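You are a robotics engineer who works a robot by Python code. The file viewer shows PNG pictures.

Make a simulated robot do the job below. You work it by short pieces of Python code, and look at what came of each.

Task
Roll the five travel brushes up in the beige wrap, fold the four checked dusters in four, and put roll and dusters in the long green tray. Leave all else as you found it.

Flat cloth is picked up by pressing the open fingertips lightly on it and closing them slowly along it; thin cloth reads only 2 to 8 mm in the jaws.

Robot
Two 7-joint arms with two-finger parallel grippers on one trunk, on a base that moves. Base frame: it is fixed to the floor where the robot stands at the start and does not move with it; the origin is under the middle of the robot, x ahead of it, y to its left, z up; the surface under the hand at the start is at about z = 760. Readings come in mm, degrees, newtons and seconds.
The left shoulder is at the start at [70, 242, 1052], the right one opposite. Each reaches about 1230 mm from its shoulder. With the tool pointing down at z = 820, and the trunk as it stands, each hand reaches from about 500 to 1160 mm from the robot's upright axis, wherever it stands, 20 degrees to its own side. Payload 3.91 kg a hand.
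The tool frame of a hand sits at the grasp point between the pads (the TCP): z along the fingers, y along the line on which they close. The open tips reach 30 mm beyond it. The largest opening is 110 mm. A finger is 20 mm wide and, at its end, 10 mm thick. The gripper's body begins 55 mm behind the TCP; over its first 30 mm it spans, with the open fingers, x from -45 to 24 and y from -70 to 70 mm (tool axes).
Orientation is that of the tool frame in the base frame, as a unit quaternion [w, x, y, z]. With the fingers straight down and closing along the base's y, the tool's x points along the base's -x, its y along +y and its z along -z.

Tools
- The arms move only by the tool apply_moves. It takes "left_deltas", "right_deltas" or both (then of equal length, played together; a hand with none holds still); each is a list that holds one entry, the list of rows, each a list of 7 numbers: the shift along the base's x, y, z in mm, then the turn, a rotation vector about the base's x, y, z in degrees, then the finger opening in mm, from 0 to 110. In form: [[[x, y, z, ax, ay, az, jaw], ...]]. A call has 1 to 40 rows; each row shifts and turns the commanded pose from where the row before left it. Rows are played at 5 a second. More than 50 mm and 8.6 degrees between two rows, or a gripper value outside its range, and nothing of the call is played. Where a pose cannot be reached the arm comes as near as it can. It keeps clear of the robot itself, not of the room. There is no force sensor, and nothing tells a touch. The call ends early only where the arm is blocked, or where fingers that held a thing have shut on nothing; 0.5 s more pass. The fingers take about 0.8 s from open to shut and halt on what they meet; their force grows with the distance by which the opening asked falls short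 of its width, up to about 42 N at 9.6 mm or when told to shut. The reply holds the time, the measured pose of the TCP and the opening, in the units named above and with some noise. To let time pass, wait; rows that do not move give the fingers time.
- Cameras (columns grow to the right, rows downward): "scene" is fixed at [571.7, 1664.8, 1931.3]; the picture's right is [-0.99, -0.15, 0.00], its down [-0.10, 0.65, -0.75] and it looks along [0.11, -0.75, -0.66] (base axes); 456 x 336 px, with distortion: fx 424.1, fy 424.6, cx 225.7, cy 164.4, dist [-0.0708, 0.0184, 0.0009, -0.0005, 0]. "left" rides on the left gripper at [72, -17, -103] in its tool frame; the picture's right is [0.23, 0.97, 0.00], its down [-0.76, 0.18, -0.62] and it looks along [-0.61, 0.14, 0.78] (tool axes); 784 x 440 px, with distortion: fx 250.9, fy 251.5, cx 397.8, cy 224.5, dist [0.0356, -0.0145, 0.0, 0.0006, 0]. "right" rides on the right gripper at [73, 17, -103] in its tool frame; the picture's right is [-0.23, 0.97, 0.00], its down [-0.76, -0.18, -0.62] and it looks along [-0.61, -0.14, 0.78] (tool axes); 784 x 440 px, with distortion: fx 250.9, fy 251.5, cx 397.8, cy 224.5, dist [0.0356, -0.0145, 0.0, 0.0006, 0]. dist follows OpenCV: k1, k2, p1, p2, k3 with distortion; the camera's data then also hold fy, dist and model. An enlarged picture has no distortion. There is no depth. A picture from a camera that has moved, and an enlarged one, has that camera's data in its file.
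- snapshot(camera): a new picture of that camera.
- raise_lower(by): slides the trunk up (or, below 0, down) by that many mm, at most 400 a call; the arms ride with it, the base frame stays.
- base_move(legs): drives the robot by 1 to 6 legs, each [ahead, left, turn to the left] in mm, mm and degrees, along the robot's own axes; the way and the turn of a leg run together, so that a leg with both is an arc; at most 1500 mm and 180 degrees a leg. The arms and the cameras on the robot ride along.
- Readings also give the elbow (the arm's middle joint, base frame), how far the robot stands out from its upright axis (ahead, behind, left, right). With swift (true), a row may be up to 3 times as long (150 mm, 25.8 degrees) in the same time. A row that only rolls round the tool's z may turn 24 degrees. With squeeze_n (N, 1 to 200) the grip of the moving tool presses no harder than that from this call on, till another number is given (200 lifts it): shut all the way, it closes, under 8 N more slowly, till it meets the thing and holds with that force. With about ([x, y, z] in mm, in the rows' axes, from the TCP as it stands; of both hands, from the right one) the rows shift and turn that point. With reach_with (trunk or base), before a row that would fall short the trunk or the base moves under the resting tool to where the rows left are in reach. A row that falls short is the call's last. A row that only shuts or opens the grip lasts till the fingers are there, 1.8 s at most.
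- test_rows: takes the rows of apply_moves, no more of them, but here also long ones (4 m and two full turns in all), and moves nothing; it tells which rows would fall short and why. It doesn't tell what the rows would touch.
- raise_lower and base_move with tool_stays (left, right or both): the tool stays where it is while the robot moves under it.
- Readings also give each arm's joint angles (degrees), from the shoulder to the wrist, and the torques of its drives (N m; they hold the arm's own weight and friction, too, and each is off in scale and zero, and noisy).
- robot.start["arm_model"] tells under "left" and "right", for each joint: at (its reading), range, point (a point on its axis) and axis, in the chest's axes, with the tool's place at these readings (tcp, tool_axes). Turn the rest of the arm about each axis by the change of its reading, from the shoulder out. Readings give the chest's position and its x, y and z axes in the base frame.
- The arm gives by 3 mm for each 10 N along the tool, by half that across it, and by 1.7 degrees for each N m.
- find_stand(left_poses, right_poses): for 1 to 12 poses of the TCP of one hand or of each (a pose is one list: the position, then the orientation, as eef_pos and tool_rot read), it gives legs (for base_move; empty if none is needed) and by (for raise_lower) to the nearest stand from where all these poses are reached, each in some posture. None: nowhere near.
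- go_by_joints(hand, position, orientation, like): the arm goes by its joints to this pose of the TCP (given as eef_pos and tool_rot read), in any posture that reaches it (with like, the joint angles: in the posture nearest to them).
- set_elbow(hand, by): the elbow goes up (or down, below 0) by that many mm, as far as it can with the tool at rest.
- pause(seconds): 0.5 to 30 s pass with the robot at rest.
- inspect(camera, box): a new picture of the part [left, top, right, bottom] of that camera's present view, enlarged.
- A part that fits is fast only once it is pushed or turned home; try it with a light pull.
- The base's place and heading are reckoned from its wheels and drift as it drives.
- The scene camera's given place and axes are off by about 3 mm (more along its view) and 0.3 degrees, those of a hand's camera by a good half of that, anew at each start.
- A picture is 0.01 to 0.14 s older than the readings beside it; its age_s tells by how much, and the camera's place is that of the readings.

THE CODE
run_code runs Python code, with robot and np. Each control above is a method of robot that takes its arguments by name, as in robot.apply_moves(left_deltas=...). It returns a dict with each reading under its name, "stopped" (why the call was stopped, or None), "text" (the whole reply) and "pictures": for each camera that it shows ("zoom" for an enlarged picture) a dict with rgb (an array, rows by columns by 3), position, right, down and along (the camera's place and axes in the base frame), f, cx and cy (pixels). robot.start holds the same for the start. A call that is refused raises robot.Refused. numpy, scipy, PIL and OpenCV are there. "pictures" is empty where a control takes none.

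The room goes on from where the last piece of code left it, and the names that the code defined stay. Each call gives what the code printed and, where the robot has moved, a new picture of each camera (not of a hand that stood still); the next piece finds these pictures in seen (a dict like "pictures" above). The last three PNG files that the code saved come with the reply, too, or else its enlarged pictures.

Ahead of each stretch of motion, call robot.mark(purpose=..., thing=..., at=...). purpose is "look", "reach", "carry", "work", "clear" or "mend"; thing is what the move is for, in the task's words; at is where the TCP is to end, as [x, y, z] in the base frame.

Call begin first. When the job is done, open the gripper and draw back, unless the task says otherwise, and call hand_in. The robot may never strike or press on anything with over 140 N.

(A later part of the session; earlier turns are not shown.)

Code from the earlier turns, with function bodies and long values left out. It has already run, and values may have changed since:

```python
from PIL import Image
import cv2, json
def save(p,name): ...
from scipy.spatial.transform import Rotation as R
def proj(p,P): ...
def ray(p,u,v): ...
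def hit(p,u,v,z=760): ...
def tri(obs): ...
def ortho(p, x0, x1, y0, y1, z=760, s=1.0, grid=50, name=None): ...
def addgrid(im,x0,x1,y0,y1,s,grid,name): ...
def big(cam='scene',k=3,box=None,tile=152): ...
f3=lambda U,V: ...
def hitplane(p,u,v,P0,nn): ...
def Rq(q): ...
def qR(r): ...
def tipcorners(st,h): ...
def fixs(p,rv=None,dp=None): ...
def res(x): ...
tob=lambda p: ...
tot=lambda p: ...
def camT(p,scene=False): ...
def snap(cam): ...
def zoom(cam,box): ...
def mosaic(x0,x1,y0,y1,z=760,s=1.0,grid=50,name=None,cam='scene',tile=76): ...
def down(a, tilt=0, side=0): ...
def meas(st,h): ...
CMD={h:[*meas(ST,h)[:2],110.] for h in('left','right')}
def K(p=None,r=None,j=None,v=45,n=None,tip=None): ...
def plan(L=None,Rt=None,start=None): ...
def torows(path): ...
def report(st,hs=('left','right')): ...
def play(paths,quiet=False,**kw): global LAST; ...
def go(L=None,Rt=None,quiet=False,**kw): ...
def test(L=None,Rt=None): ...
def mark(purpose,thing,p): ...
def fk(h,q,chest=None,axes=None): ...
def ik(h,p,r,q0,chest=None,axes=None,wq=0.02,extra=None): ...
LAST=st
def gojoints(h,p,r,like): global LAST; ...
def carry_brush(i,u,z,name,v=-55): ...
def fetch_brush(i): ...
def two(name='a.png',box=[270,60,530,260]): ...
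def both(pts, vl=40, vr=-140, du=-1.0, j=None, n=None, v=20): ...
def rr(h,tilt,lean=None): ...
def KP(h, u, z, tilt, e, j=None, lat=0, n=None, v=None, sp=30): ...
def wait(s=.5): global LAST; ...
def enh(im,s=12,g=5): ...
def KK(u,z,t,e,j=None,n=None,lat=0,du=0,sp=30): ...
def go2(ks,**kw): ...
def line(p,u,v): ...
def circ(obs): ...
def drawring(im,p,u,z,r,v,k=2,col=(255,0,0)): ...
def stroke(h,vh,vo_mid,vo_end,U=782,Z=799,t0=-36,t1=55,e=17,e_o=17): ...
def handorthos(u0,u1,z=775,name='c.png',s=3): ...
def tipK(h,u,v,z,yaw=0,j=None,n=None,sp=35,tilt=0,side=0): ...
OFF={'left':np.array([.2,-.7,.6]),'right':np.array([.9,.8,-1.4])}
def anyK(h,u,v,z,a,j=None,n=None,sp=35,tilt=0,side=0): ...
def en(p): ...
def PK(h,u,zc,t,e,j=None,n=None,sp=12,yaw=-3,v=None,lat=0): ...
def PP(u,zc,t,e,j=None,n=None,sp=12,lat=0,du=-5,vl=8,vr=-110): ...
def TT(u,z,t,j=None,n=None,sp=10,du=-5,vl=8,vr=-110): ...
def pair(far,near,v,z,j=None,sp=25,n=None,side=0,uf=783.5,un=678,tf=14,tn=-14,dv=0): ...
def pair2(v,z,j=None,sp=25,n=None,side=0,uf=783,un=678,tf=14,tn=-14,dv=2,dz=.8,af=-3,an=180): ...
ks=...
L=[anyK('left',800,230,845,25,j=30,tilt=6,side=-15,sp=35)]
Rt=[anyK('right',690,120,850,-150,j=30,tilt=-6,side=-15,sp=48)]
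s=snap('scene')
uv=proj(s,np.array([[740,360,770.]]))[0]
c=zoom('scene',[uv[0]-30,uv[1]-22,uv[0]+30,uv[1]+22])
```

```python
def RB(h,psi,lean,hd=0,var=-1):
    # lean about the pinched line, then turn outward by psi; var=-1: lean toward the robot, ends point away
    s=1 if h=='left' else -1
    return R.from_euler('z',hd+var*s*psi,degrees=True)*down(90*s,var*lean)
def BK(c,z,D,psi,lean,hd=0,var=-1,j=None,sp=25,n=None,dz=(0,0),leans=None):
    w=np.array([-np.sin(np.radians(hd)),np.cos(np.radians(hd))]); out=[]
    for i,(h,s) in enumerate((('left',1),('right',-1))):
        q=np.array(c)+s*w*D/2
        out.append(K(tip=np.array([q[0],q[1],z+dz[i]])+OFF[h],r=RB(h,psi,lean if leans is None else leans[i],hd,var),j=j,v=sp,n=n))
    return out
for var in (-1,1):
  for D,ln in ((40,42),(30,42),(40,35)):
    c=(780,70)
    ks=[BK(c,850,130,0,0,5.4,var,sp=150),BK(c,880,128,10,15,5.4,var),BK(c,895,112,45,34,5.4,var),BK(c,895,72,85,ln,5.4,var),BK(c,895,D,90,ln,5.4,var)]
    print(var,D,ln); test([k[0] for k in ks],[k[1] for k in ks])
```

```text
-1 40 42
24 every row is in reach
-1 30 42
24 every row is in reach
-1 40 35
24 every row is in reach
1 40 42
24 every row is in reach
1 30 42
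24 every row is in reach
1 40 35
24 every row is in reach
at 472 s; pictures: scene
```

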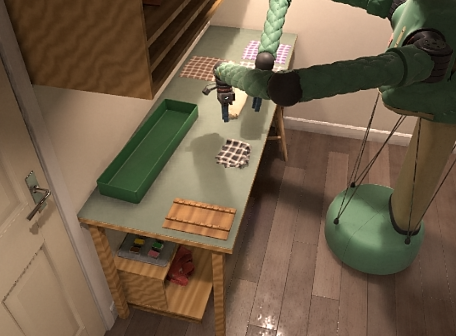

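```python
def sync(st):
    global LAST
    LAST=st
    for h in ('left','right'): 
        p,r,w=meas(st,h); CMD[h]=[p,r,CMD[h][2]]
    print(st['time_s'],st['stopped'],st['robot x, y, heading']); report(st)
mark('reach','grey checked duster',(770,-290,830))
sync(robot.raise_lower(by=-110,tool_stays='both'))
sync(robot.base_move(legs=[[149.5,25.8,-30.4]]))
print(LAST['text'])
```

```text
474.0 None [-2.8, -1.3, -0.1]
left at [802.7 222.3 874.5] err [0. 0. 0.] rot err [0. 0. 0.] w 28.2 elbow [ 499.  544. 1183.] q [96, 32, -107, 93, 90, -92, -99]
right at [686.9 113.  878.1] err [0. 0. 0.] rot err [0. 0. 0.] w 28.2 elbow [ 597. -401. 1251.] q [104, 27, -115, 112, 88, -53, 62]
476.6 None [153.7, -12.8, -29.3]
left at [ 961.6 -198.6  875.5] err [0. 0. 0.] rot err [0. 0. 0.] w 28.2 elbow [ 855.  232. 1183.] q [96, 32, -107, 93, 90, -92, -99]
right at [ 806.4 -237.4  878.8] err [0. 0. 0.] rot err [0. 0. 0.] w 28.2 elbow [ 478. -642. 1251.] q [104, 27, -115, 112, 88, -53, 62]
time_s: 476.6
left_eef_pos: [938.6, -288.2, 875.5]
left_tool_rot: [-0.137, 0.987, -0.077, 0.02]
left_width: 28.2
left_joint angles: [96.2, 31.7, -106.8, 92.9, 90.4, -91.5, -99.2]
left_joint torques: [52.99, -0.71, 22.51, 0.53, -0.33, 0.02, 0.46]
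left_elbow: [873.0, 151.0, 1183.0]
right_eef_pos: [780.5, -312.2, 878.8]
right_tool_rot: [0.113, 0.048, 0.989, 0.085]
right_width: 28.2
right_joint angles: [104.4, 26.7, -115.1, 112.4, 88.3, -52.9, 61.6]
right_joint torques: [48.8, -4.78, 14.1, 0.5, -0.05, -0.18, 0.29]
right_elbow: [415.0, -684.0, 1251.0]
trunk travel left (down, up): [-587.0, 353.0]
robot x, y, heading: [153.7, -12.8, -29.3]
stands out: [920.0, 270.0, 590.0, 540.0]
chest position: [163.1, -19.3, 1141.6]
chest axes: [[0.8719, -0.4896, -0.0103], [0.4897, 0.8719, -0.0008], [0.0093, -0.0043, 0.9999]]
at 477 s; pictures: scene, right, left
```

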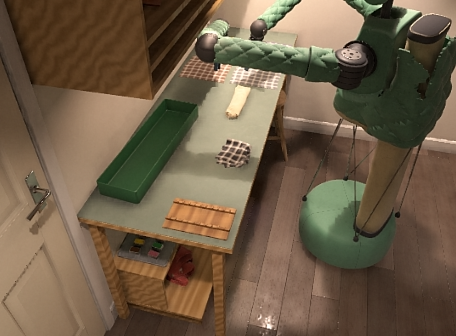

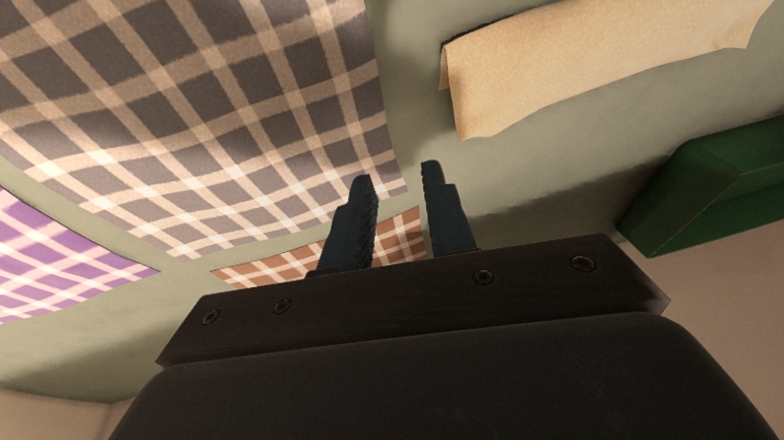

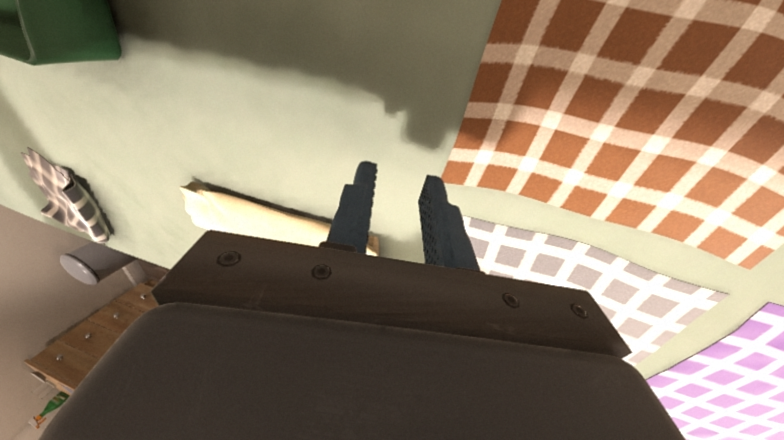

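```python
pl=snap('left');pr=snap('right')
a1=ortho(pr,600,960,-560,-160,z=761,s=2,grid=20); b1=ortho(pl,860,1220,-560,-160,z=761,s=2,grid=20)
Image.fromarray(np.hstack([a1,b1])).save('b.png')
m=mosaic(600,1230,-820,-180,761,1.7,50,'m.png',tile=50)
```

```text
at 477 s; pictures: b.png, m.png
```

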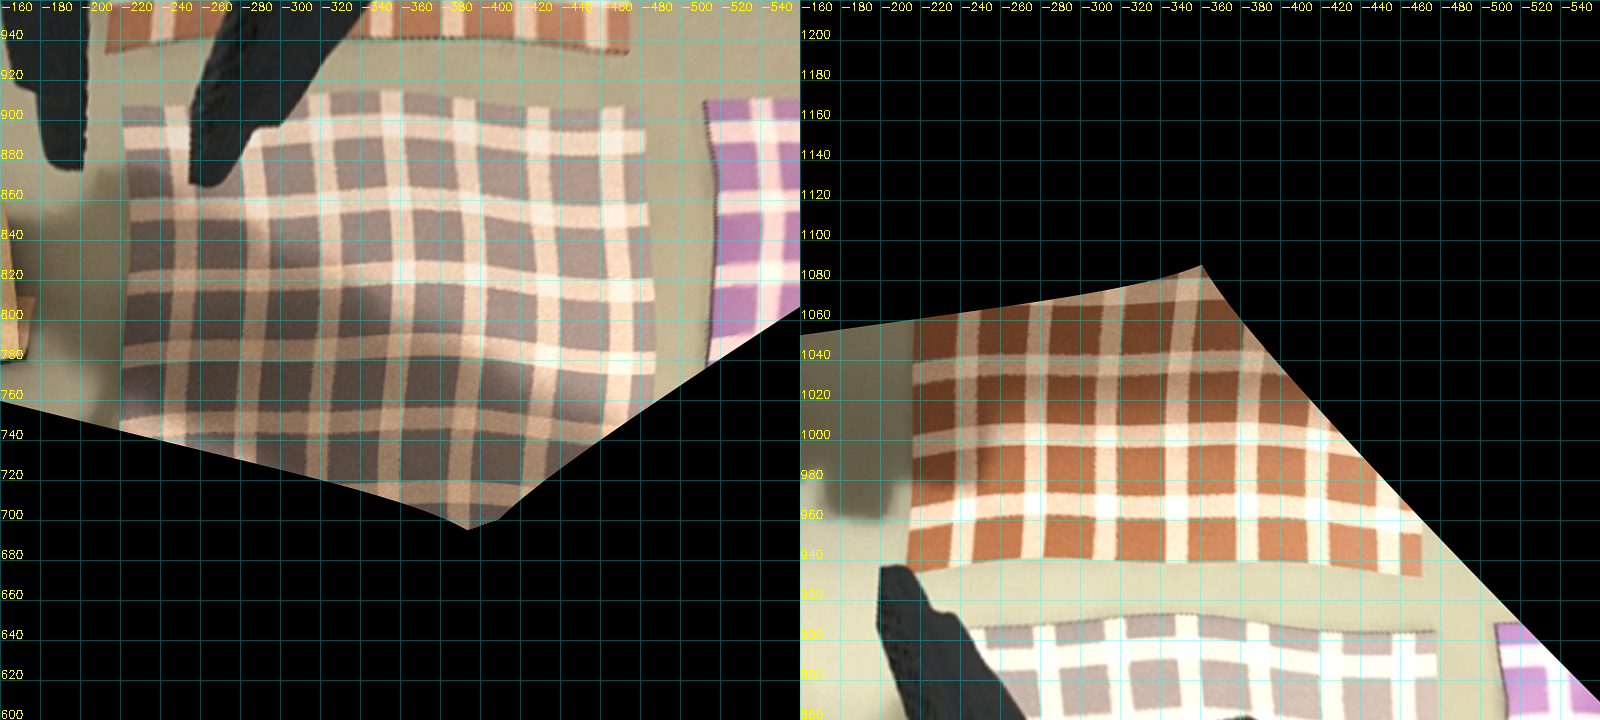

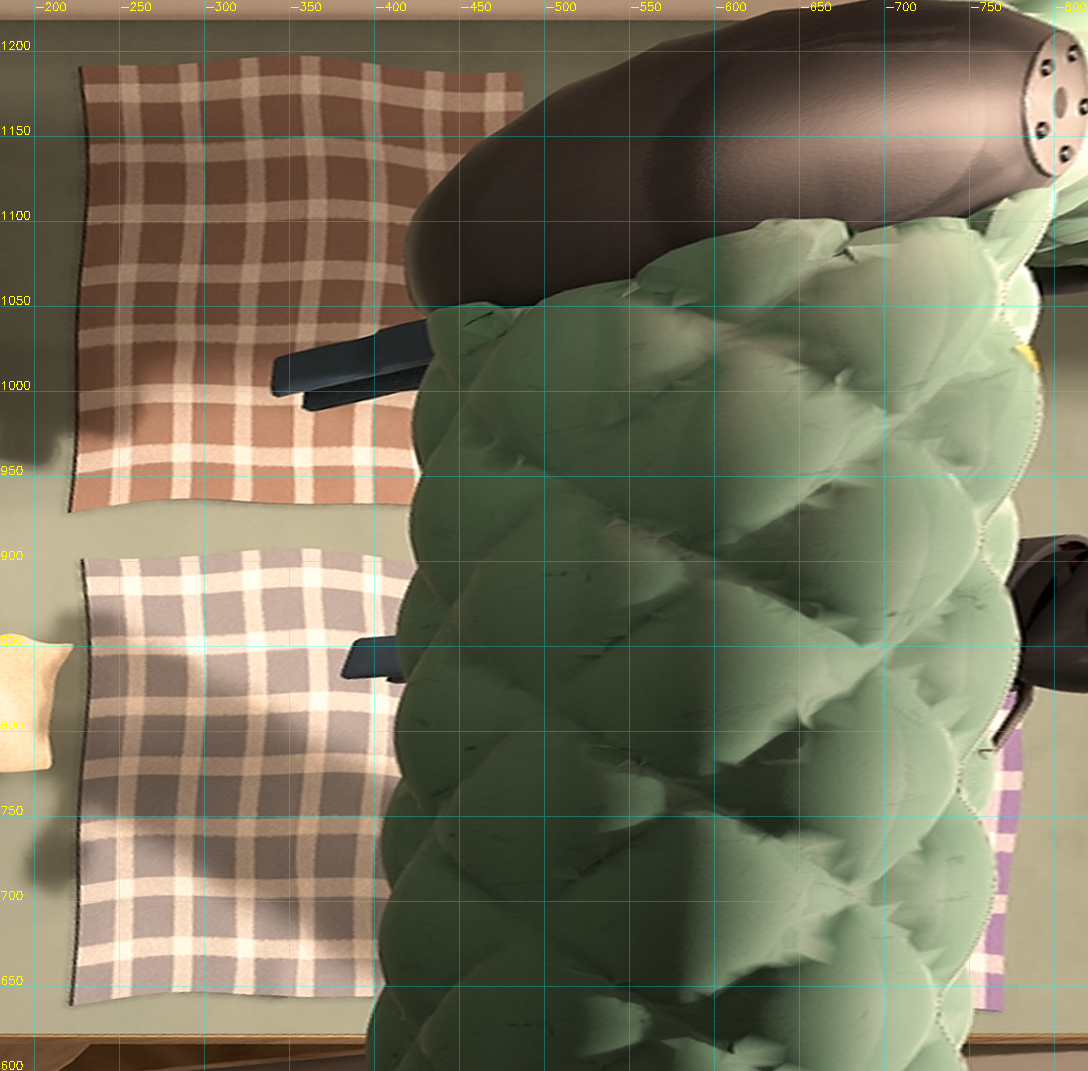

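```python
from scipy.spatial import cKDTree
def _box(x0,x1,y0,y1,z0,z1,st=8):
    g=np.stack(np.meshgrid(np.linspace(x0,x1,int((x1-x0)/st)+2),np.linspace(y0,y1,int((y1-y0)/st)+2),np.linspace(z0,z1,int((z1-z0)/st)+2)),-1).reshape(-1,3); return g
def handpts(h,j):
    s=-17 if h=='left' else 17
    return np.vstack([_box(-45,24,-70,70,-125,-55),_box(-70,45,-45,45,-245,-125,12),_box(52,92,s-18,s+18,-135,-90),_box(-12,12,-j/2-15,j/2+15,-55,5),_box(-10,10,-j/2-10,j/2+10,5,30)])
def clear(L,Rt):
    ps=plan(L,Rt); out=[];low=[]
    for a,b in zip(ps['left'],ps['right']):
        A_=a[1].apply(handpts('left',a[2]))+a[0]; B_=b[1].apply(handpts('right',b[2]))+b[0]
        out.append(cKDTree(A_).query(B_)[0].min()); low.append(min(A_[:,2].min(),B_[:,2].min()))
    print('gap',np.round(out).astype(int).tolist()); print('low',np.round(low).astype(int).tolist())
def s2h(u,v): return u+5-0.0085*(v+220), v+7
def book(c0,c1,D0=132,hd=0):
    # lift from c0 (pinch middle) and close the book over c1
    c0=np.array(c0,float); c1=np.array(c1,float); f=lambda x:c0+(c1-c0)*x
    return [BK(f(.03),785,D0,0,0,0,sp=14),BK(f(.3),840,D0,0,8,0,sp=25),BK(f(.7),878,D0-2,12,20,hd*.4,sp=25),BK(f(1),890,D0-18,47,35,hd,sp=25),BK(f(1),890,72,86,42,hd,sp=25),BK(f(1),888,42,90,42,hd,sp=14)]
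def laybook(c1,hd=0,D=42):
    w=np.array([-np.sin(np.radians(hd)),np.cos(np.radians(hd))]); c1=np.array(c1,float)
    tab=[(34,872,3,44,40,16),(72,847,14,46,35,20),(112,811,30,49,30,20),(140,781,46,52,26,16),(150,773,50,52,25,8)]
    return [BK(c1+w*s,z,D,90,0,hd,dz=(0,dz),leans=(a,b),sp=sp) for s,z,dz,a,b,sp in tab]
def endbook(c1,hd=0,D=42,short=4,fl=22):
    w=np.array([-np.sin(np.radians(hd)),np.cos(np.radians(hd))]); e=np.array(c1,float)+w*(150+D/2)
    def kk(h,s,z,ln,**kw):
        q=e+w*s; return K(tip=np.array([q[0],q[1],z])+OFF[h],r=RB(h,90,ln,hd),**kw)
    A_=[kk('left',3,777,52,j=12,n=2),kk('left',34,800,50,j=16,v=18),kk('left',110,835,38,j=24,v=30),kk('left',150,850,28,j=30,v=30)]
    B_=[K(),K(),kk('right',-24,806,4,v=12),kk('right',-short,773,-fl,v=10)]
    return A_,B_,kk
cg=(780,-354); c1=(708,-470)
pre=[BK(cg,800,132,0,0,0,j=36,sp=48),BK(cg,759.5,132,0,0,0,j=36)]
ks=pre+book(cg,c1)+laybook(c1); A_,B_,_=endbook(c1)
L=[k[0] for k in ks]+A_; Rt=[k[1] for k in ks]+B_
test(L,Rt); clear(L,Rt)
```

```text
57 every row is in reach
gap [36, 29, 20, 9, 3, 1, 0, 1, 2, 2, 6, 4, 2, 3, 3, 3, 3, 3, 3, 3, 2, 2, 2, 15, 26, 30, 35, 39, 45, 49, 43, 36, 29, 5, 3, 3, 1, 3, 4, 8, 11, 14, 16, 20, 22, 23, 29, 34, 36, 40, 52, 73, 68, 57, 46, 38, 28, 6]
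low [840, 838, 836, 834, 833, 831, 829, 826, 824, 820, 816, 811, 804, 794, 762, 763, 780, 797, 818, 836, 851, 863, 868, 870, 871, 872, 872, 873, 872, 872, 871, 871, 870, 868, 865, 859, 850, 840, 828, 815, 801, 788, 775, 764, 756, 752, 757, 764, 771, 783, 796, 807, 803, 798, 788, 777, 768, 761]
at 477 s; pictures: scene
```

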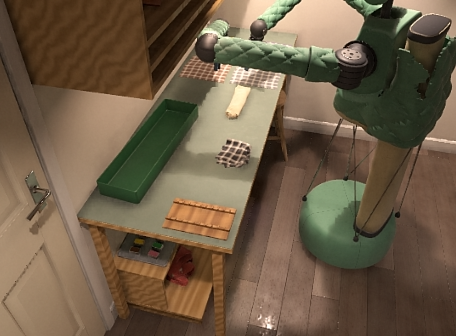

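```python
def handpts(h,j):
    s=-17 if h=='left' else 17
    return np.vstack([_box(-45,24,-70,70,-125,-55),_box(-54,45,-45,45,-245,-125,12),_box(52,92,s-18,s+18,-135,-90),_box(-12,12,-j/2-15,j/2+15,-55,5),_box(-10,10,-j/2-10,j/2+10,5,30)])
pre=[[anyK('left',900,-200,840,45,j=34,sp=45),anyK('right',775,-385,835,-135,j=34,sp=45)],BK(cg,795,132,0,0,0,j=36,sp=40),BK(cg,759.5,132,0,0,0,j=36),BK(cg,759.5,132,0,0,0,j=1,n=1)]
ks=pre+book(cg,c1)+laybook(c1); A_,B_,_=endbook(c1)
L=[k[0] for k in ks]+A_; Rt=[k[1] for k in ks]+B_
test(L,Rt); clear(L,Rt)
```

```text
58 every row is in reach
gap [67, 67, 71, 78, 88, 99, 107, 110, 102, 83, 60, 40, 27, 23, 23, 23, 23, 23, 23, 22, 22, 22, 24, 24, 24, 26, 30, 35, 39, 45, 52, 60, 62, 55, 30, 20, 23, 25, 25, 27, 29, 32, 36, 41, 45, 47, 48, 47, 44, 43, 51, 69, 74, 68, 57, 46, 38, 28, 6]
low [840, 840, 840, 840, 839, 838, 836, 833, 829, 825, 819, 812, 803, 792, 762, 758, 763, 780, 798, 820, 838, 854, 868, 874, 877, 879, 881, 882, 883, 883, 883, 882, 882, 882, 880, 877, 871, 862, 852, 840, 828, 814, 801, 789, 777, 770, 765, 764, 765, 771, 783, 796, 810, 804, 798, 789, 780, 773, 768]
at 477 s; pictures: scene
```

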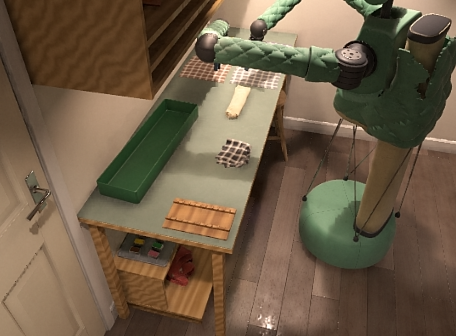

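```python
def endbook(c1,hd=0,D=42,short=4,fl=22):
    w=np.array([-np.sin(np.radians(hd)),np.cos(np.radians(hd))]); e=np.array(c1,float)+w*(150+D/2)
    def kk(h,s,z,ln,**kw):
        q=e+w*s; return K(tip=np.array([q[0],q[1],z])+OFF[h],r=RB(h,90,ln,hd),**kw)
    A_=[kk('left',3,777,52,j=12,n=2),kk('left',34,800,50,j=16,v=18),kk('left',130,838,38,j=24,v=35),kk('left',205,850,28,j=30,v=35)]
    B_=[K(),K(),kk('right',-24,806,4,v=12),kk('right',-short,773,-fl,v=10)]
    return A_,B_,kk
mark('reach','grey checked duster',(780,-288,790))
go2(pre[:2])
def look2(u0,u1,vl,vr,name='b.png',z=761.3,s=3.2):
    a1=ortho(snap('left'),u0,u1,vl-60,vl+90,z=z,s=s,grid=10); b1=ortho(snap('right'),u0,u1,vr-90,vr+60,z=z,s=s,grid=10)
    Image.fromarray(np.hstack([a1,b1])).save(name)
look2(635,925,-288,-420)
```

```text
t 480.1 rows 13
left at [ 781.  -289.9  824.6] err [ 0.8 -1.2 -1. ] rot err [ 0.2  0.1 -0.2] w 34.3 elbow [ 857.  195. 1134.] q [90, 28, -103, 108, 85, -78, 14]
right at [ 780.8 -420.9  822.8] err [-0.1 -1.7 -0.8] rot err [0.  0.  0.1] w 34.3 elbow [ 411. -699. 1221.] q [102, 36, -119, 106, 93, -66, -47]
at 480 s; pictures: scene, right, left, b.png
```

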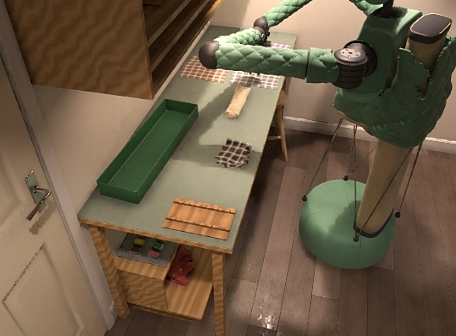

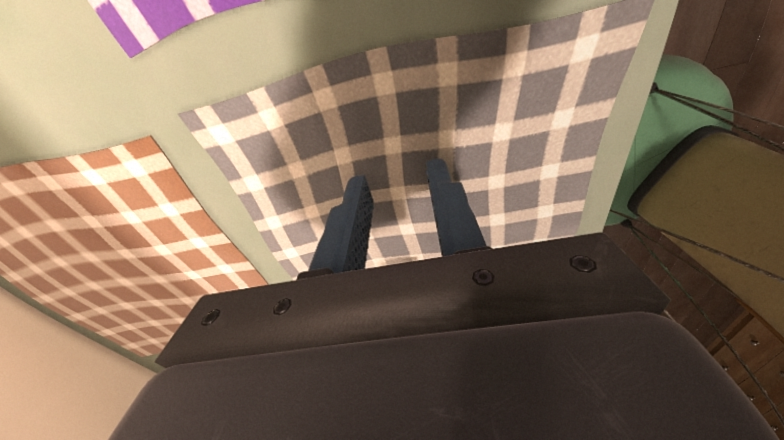

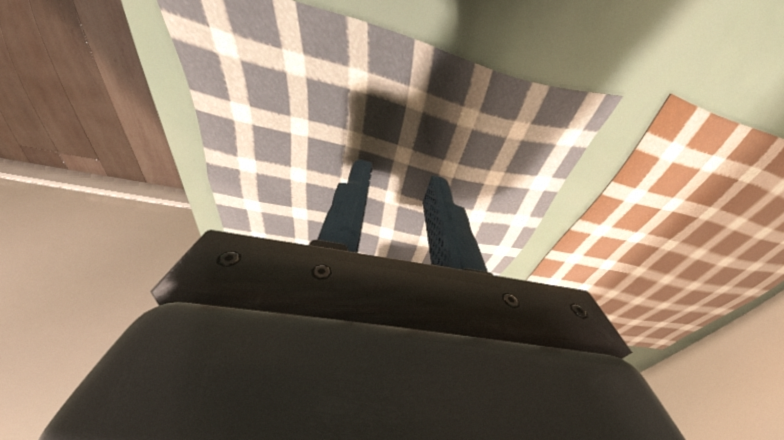

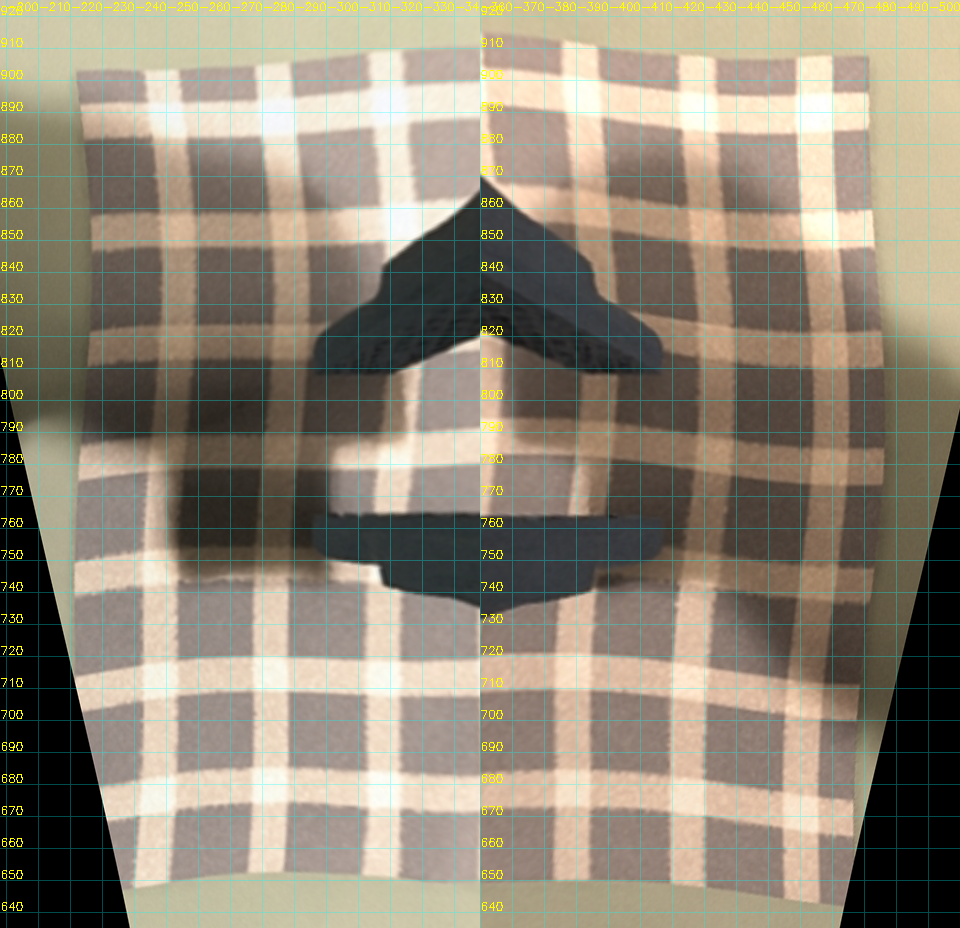

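```python
OFF['left']=np.array([-.4,.6,.8]); OFF['right']=np.array([.2,1.2,.6])
cg=(779,-354.5); c1=(708,-470)
go2([BK(cg,759.3,131,0,0,0,j=36,sp=13)])
CMD['left'][2]=CMD['right'][2]=34.
go([K(j=1,n=8)],[K(j=1,n=8)])
mark('work','grey checked duster',(708,-279,791))
go2(book(cg,c1,131))
s=snap('scene'); uv=proj(s,np.array([[700,-470,830.]]))[0]
c=zoom('scene',[uv[0]-32,uv[1]-24,uv[0]+32,uv[1]+24]); Image.fromarray(cv2.resize(c['rgb'],None,fx=2.2,fy=2.2,interpolation=cv2.INTER_CUBIC)).save('c.png')
two('b.png',box=[150,20,630,300])
```

```text
t 481.1 rows 3
left at [ 779.4 -289.3  791.2] err [ 0.8 -0.9  1.1] rot err [ 0.2  0.  -0.1] w 34.3 elbow [ 857.  191. 1113.] q [88, 27, -104, 107, 83, -76, 14]
right at [ 779.5 -419.1  791.4] err [ 0.3 -0.3  1.5] rot err [-0.1 -0.1  0.1] w 34.3 elbow [ 418. -697. 1206.] q [100, 36, -121, 106, 91, -64, -46]
t 489.0 rows 8
left at [ 779.6 -289.5  791.2] err [ 1.  -1.1  1.1] rot err [ 0.2  0.2 -0.2] w 2.4 elbow [ 857.  192. 1112.] q [88, 28, -104, 107, 83, -76, 14]
right at [ 779.3 -419.1  791.4] err [ 0.1 -0.3  1.5] rot err [-0.1 -0.2  0.2] w 2.4 elbow [ 419. -698. 1205.] q [100, 36, -120, 106, 91, -64, -46]
t 494.0 rows 19
left at [ 707.9 -429.4  909.1] err [ 0.3 -1.1 -2. ] rot err [ 0.2 -0.   0.2] w 2.4 elbow [ 846.  147. 1239.] q [103, 22, -113, 114, 64, -32, -47]
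right at [ 708.8 -511.2  909.5] err [ 0.6 -1.3 -1.4] rot err [0.2 0.2 0.1] w 2.0 elbow [ 230. -781. 1141.] q [92, 58, -101, 104, 130, -68, -170]
at 494 s; pictures: scene, right, left, c.png, b.png
```

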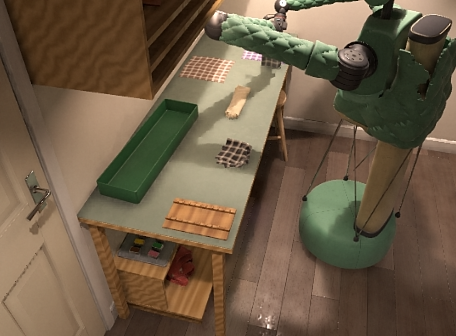

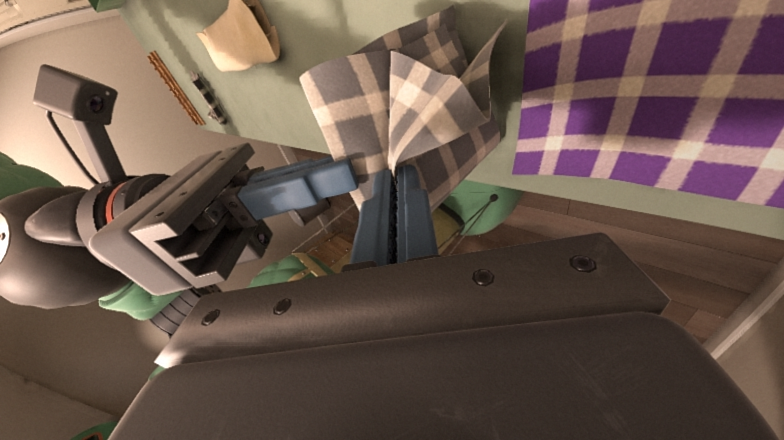

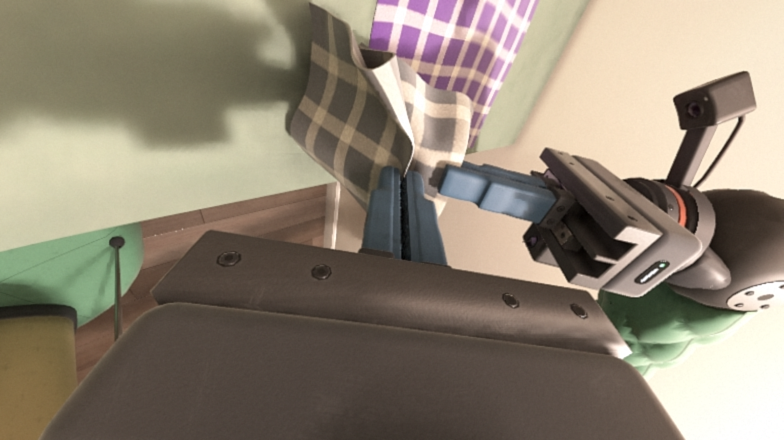

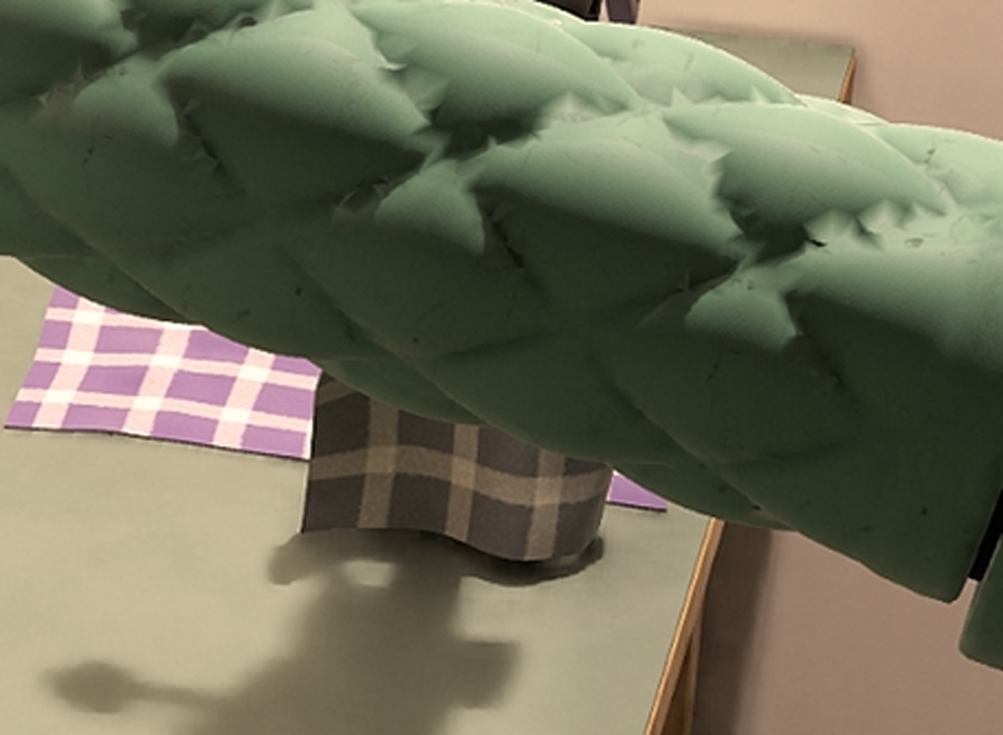

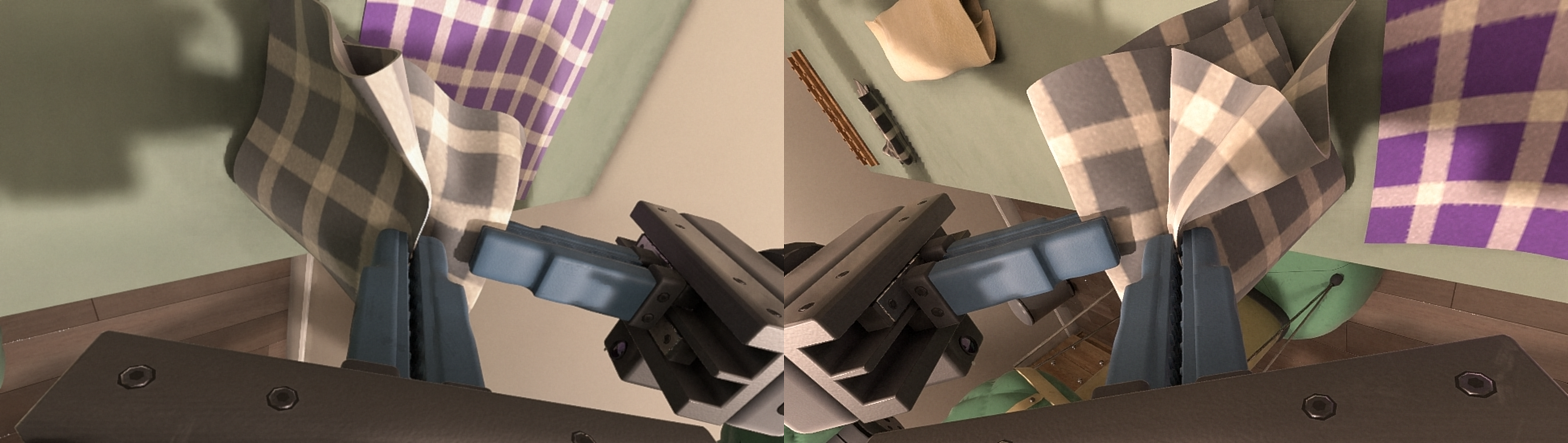

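```python
ks=laybook(c1); A_,B_,kk=endbook(c1)
test([k[0] for k in ks]+A_,[k[1] for k in ks]+B_)
go2(ks)
two('b.png',box=[150,0,630,300])
m=mosaic(610,860,-500,-240,765,4,10,'m.png',tile=40)
```

```text
24 every row is in reach
t 497.8 rows 12
left at [ 708.7 -275.7  791.3] err [ 1.1 -1.  -1. ] rot err [ 0.1 -0.1  0.2] w 2.4 elbow [ 835.  332. 1076.] q [83, 42, -111, 125, 32, -28, -42]
right at [ 709.3 -353.5  849.2] err [ 1.1 -1.  -1.6] rot err [ 0.1  0.1 -0.1] w 2.0 elbow [ 337. -746. 1165.] q [95, 46, -109, 115, 107, -58, -143]
at 498 s; pictures: scene, right, left, b.png, m.png
```

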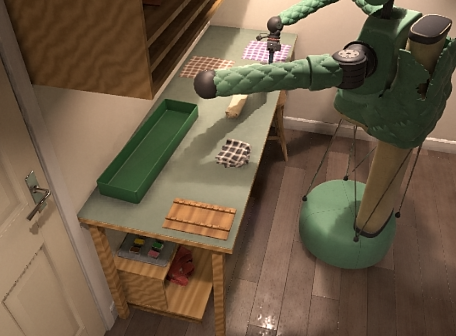

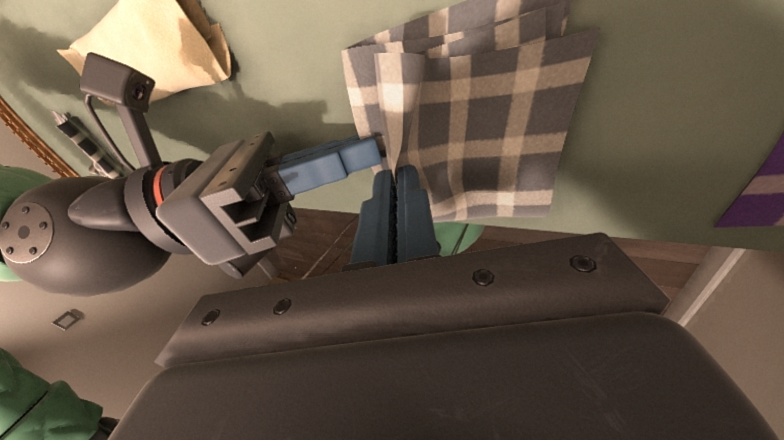

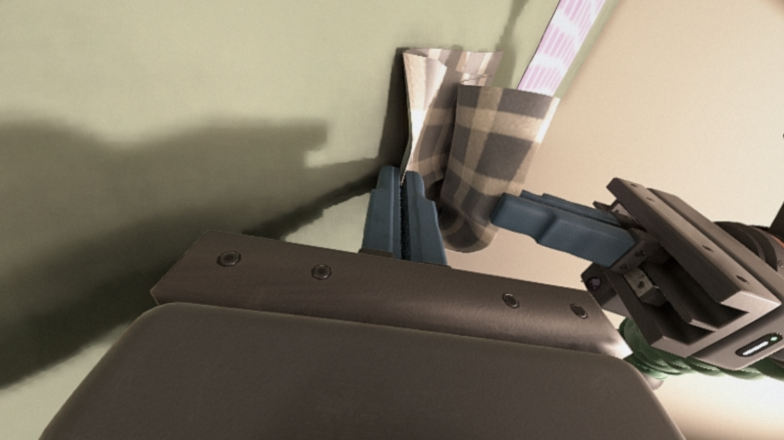

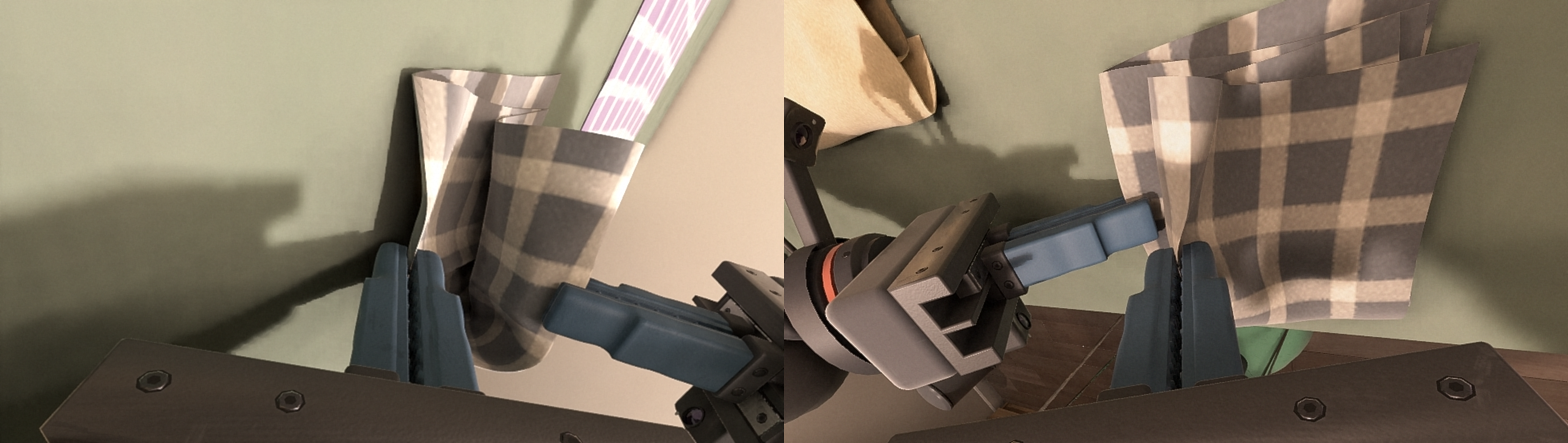

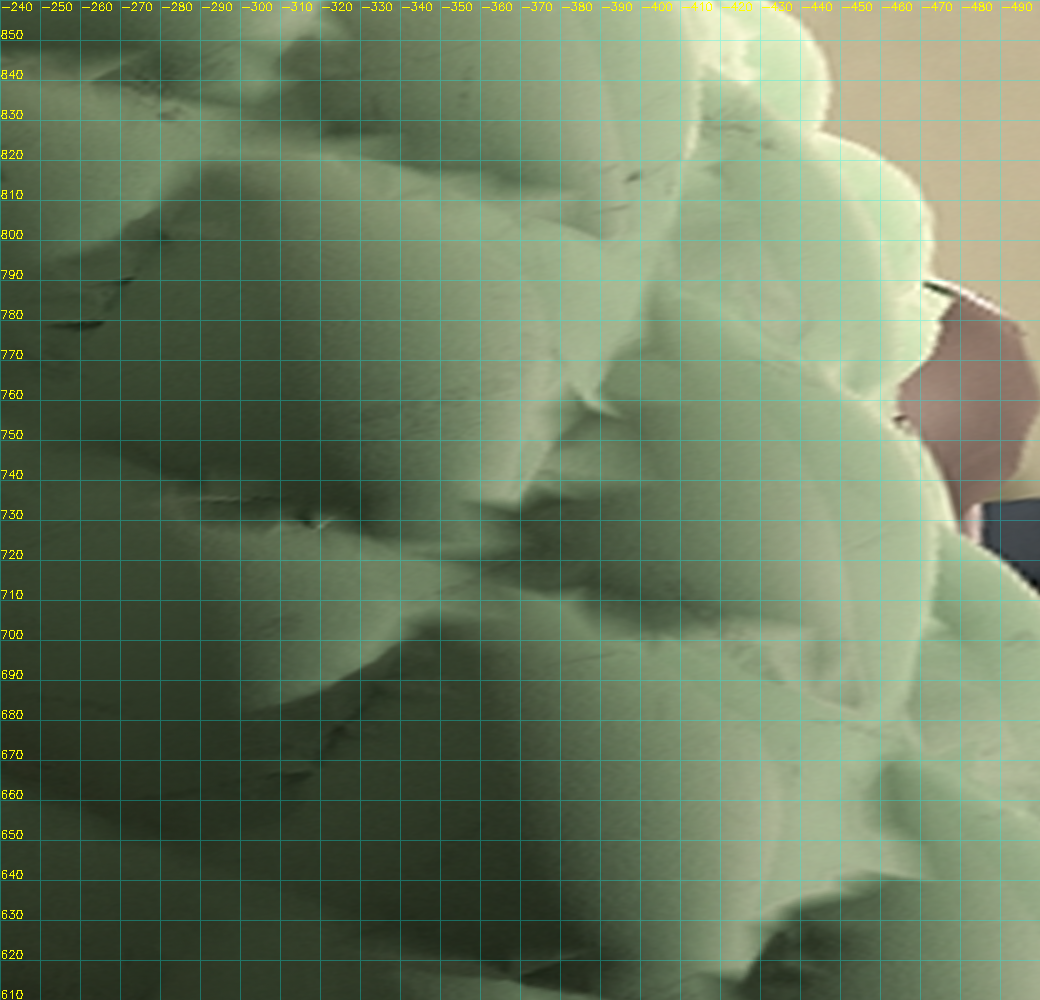

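```python
go(A_,B_)
two('b.png',box=[150,0,630,300])
mark('clear','grey checked duster',(720,-290,860))
go([kk('left',215,860,20,j=34)],[kk('right',-2,776,-22,j=13,n=2),kk('right',8,805,-18,j=18,v=16),kk('right',-20,850,0,j=30,v=25)])
ortho(snap('right'),610,830,-470,-240,z=766,s=4,grid=10,name='a.png')
save(snap('left'),'c.png')
```

```text
t 500.9 rows 12
left at [708.9 -79.5 875.8] err [ 1.3 -0.2 -1.5] rot err [-0.2  0.2 -0.1] w 29.2 elbow [ 769.  480. 1215.] q [108, 58, -124, 139, 73, -44, -72]
right at [ 709.7 -291.3  800.9] err [ 1.5 -0.7 -0.5] rot err [ 0.1 -0.3 -0.2] w 2.0 elbow [ 516. -601. 1249.] q [105, 20, -124, 118, 81, -79, -107]
t 503.4 rows 7
left at [707.3 -75.2 888.1] err [-0.3 -2.  -0.9] rot err [-0.  -0.3 -0. ] w 33.3 elbow [ 777.  457. 1240.] q [112, 56, -124, 139, 79, -51, -72]
right at [ 708.  -319.9  879.6] err [-0.2 -2.1 -1. ] rot err [ 0.1  0.1 -0.1] w 30.3 elbow [ 414. -691. 1247.] q [106, 35, -116, 120, 93, -70, -123]
at 503 s; pictures: scene, right, left, b.png, a.png, c.png
```

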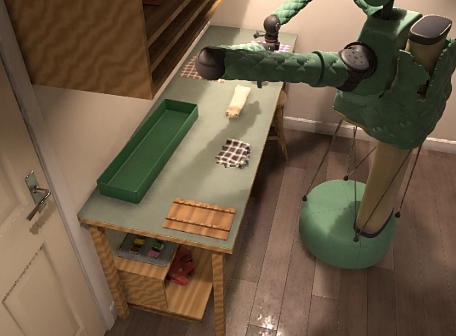

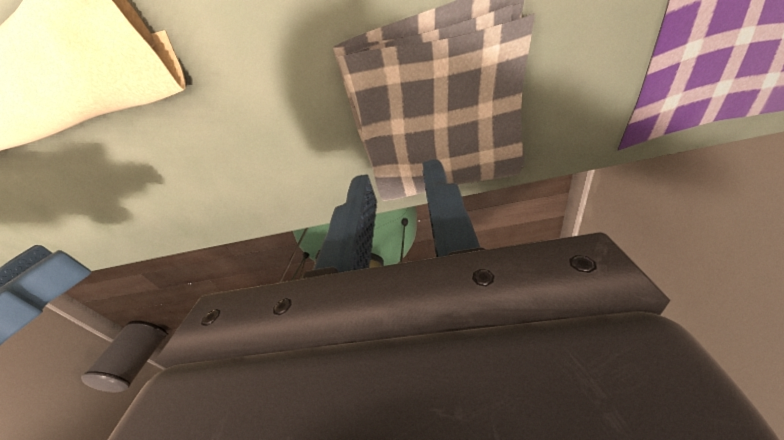

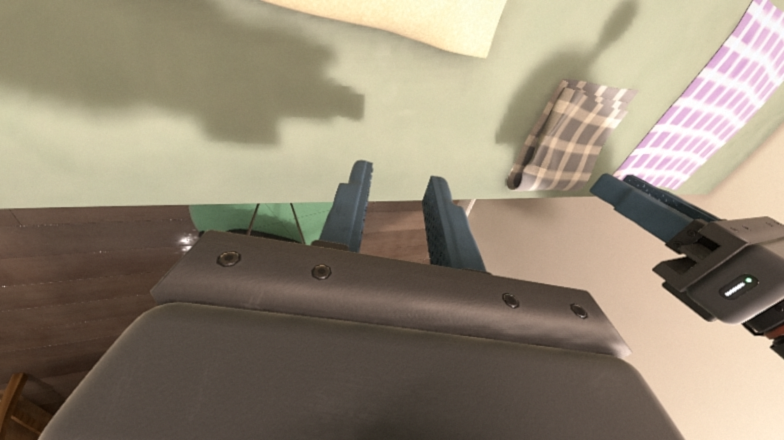

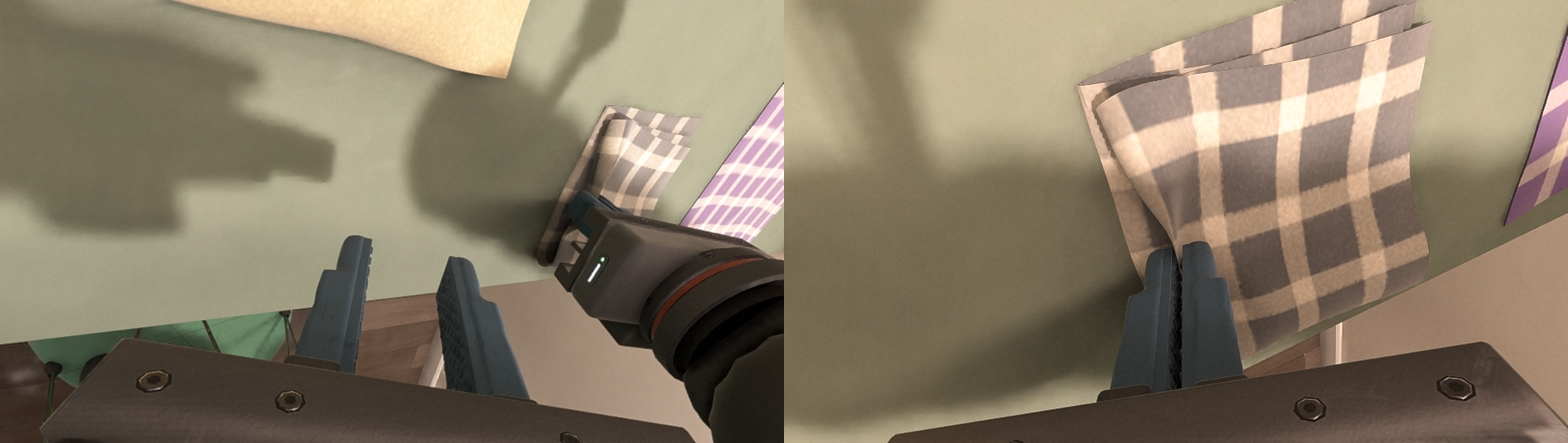

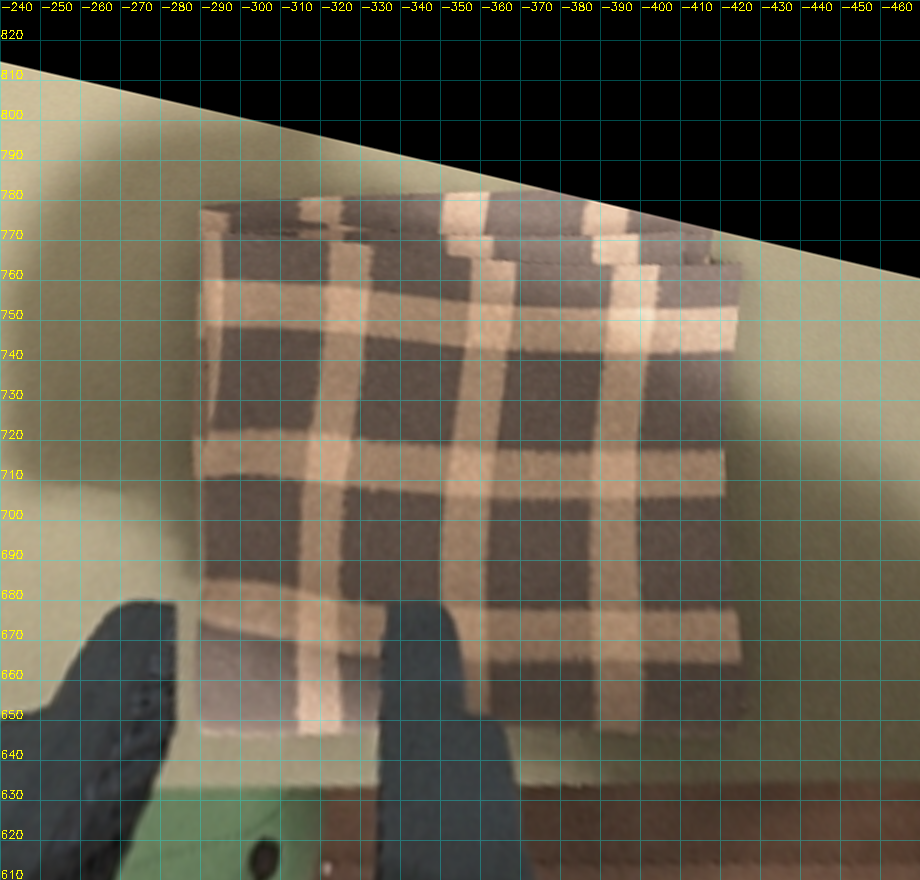

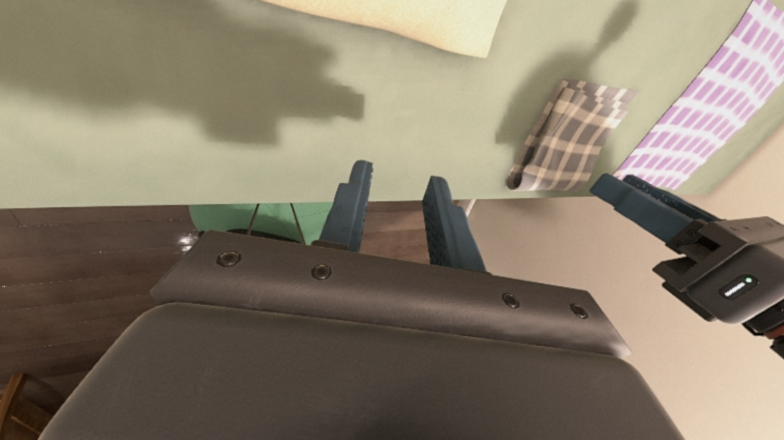

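```python
cb=(1068.5,-351.5)
for hd in (0,-12):
    c1=(1005,-420)
    pre=[[anyK('left',900,-190,865,55,j=34,sp=45,side=8),anyK('right',900,-400,865,-50,j=34,sp=45)],BK(cb,855,132,0,0,0,j=36,sp=40),BK(cb,759.5,132,0,0,0,j=36),BK(cb,759.5,132,0,0,0,j=1,n=1)]
    ks=pre+book(cb,c1,hd=hd)+laybook(c1,hd); A_,B_,_=endbook(c1,hd)
    L=[k[0] for k in ks]+A_; Rt=[k[1] for k in ks]+B_
    test(L,Rt); clear(L,Rt)
```

```text
60 every row is in reach
gap [128, 114, 103, 94, 87, 81, 75, 70, 63, 52, 41, 32, 22, 23, 23, 23, 23, 23, 23, 23, 23, 23, 23, 23, 26, 25, 25, 27, 31, 36, 41, 47, 55, 62, 62, 54, 27, 21, 25, 26, 27, 29, 31, 35, 39, 44, 47, 49, 50, 48, 45, 45, 53, 73, 86, 85, 83, 83, 82, 78, 59]
low [851, 852, 854, 855, 857, 859, 860, 862, 863, 863, 862, 861, 858, 856, 837, 803, 771, 760, 760, 773, 791, 813, 835, 854, 871, 877, 879, 881, 883, 884, 885, 885, 885, 884, 884, 884, 882, 877, 870, 861, 850, 839, 826, 812, 800, 787, 776, 769, 765, 765, 765, 773, 785, 798, 812, 806, 800, 791, 782, 775, 770]
61 every row is in reach
gap [128, 114, 103, 94, 87, 81, 75, 69, 62, 52, 41, 31, 22, 23, 23, 23, 23, 23, 23, 23, 23, 23, 23, 23, 25, 26, 24, 25, 28, 32, 36, 40, 46, 53, 61, 63, 56, 30, 21, 24, 26, 27, 28, 31, 34, 38, 43, 47, 48, 50, 48, 45, 44, 53, 73, 85, 85, 83, 83, 82, 78, 58]
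low [851, 852, 854, 855, 857, 859, 860, 862, 863, 863, 862, 860, 858, 855, 835, 800, 769, 760, 761, 775, 793, 816, 838, 855, 869, 875, 878, 880, 882, 883, 884, 885, 885, 885, 884, 884, 884, 882, 878, 871, 862, 852, 840, 827, 814, 801, 788, 777, 770, 766, 765, 765, 772, 784, 797, 812, 807, 801, 792, 783, 775, 770]
at 503 s; pictures: scene
```

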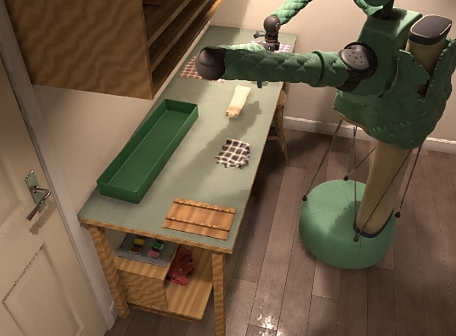

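```python
mark('reach','brown checked duster',(1070,-286,790))
go2(pre[:2])
sync(robot.raise_lower(by=-60))
look2(920,1215,-286,-418)
```

```text
STOPPED stopped in row 5 (left hand): the arm was blocked; the commanded pose is now the measured one time_s: 504.8
left_eef_pos: [760.4, -184.7, 898.0]
left_tool_rot: [0.128, 0.977, 0.171, -0.02]
left_width: 33.3
left_joint angles: [110.8, 49.7, -121.1, 128.1, 87.0, -55.8, -54.3]
left_joint torques: [37.02, -31.29, 18.37, 0.04, -0.55, 0.54, 0.51]
left_elbow: [834.0, 331.0, 1251.0]
right_eef_pos: [744.5, -429.2, 888.3]
right_tool_rot: [0.003, 0.97, -0.244, 0.001]
right_width: 33.3
right_joint angles: [104.9, 32.7, -115.0, 108.0, 96.9, -70.7, -109.6]
right_joint torques: [50.59, -7.2, 16.58, 0.74, 0.16, -0.45, 0.26]
right_elbow: [368.0, -715.0, 1243.0]
left joints allow a turn about the tool's z of: [110.0, -220.0]
right joints allow a turn about the tool's z of: [290.0, -60.0]
trunk travel left (down, up): [-581.0, 359.0]
robot x, y, heading: [151.1, -12.3, -29.1]
stands out: [820.0, 270.0, 730.0, 600.0]
chest position: [152.7, -15.8, 1135.2]
chest axes: [[0.8729, -0.4879, -0.0013], [0.4879, 0.8729, 0.0008], [0.0007, -0.0013, 1.0]]
stopped in row 5 (left hand): the arm was blocked; the commanded pose is now the measured one
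left at [ 774.4 -112.3  898. ] err [-293.7  172.6   12.2] rot err [-12.2  -9.8 -64.4] w 33.3 elbow [ 799.  408. 1251.] q [111, 50, -121, 128, 87, -56, -54]
right at [ 781.6 -357.2  888.3] err [-287.1   59.1    2.7] rot err [-0.4  0.2 67.2] w 33.3 elbow [ 434. -677. 1243.] q [105, 33, -115, 108, 97, -71, -110]
Traceback (most recent call last):
  File "code149", line 3, in <module>
    go2(pre[:2])
    ~~~^^^^^^^^^
  File "code43", line 4, in go2
    def go2(ks,**kw): return go([k[0] for k in ks],[k[1] for k in ks],**kw)
                             ~~^^^^^^^^^^^^^^^^^^^^^^^^^^^^^^^^^^^^^^^^^^^^
  File "code7", line 61, in go
    def go(L=None,Rt=None,quiet=False,**kw): return play(plan(L,Rt),quiet,**kw)
                                                    ~~~~^^^^^^^^^^^^^^^^^^^^^^^
  File "code7", line 57, in play
    raise RuntimeError('stopped')
RuntimeError: stopped
at 505 s; pictures: scene, right, left
```

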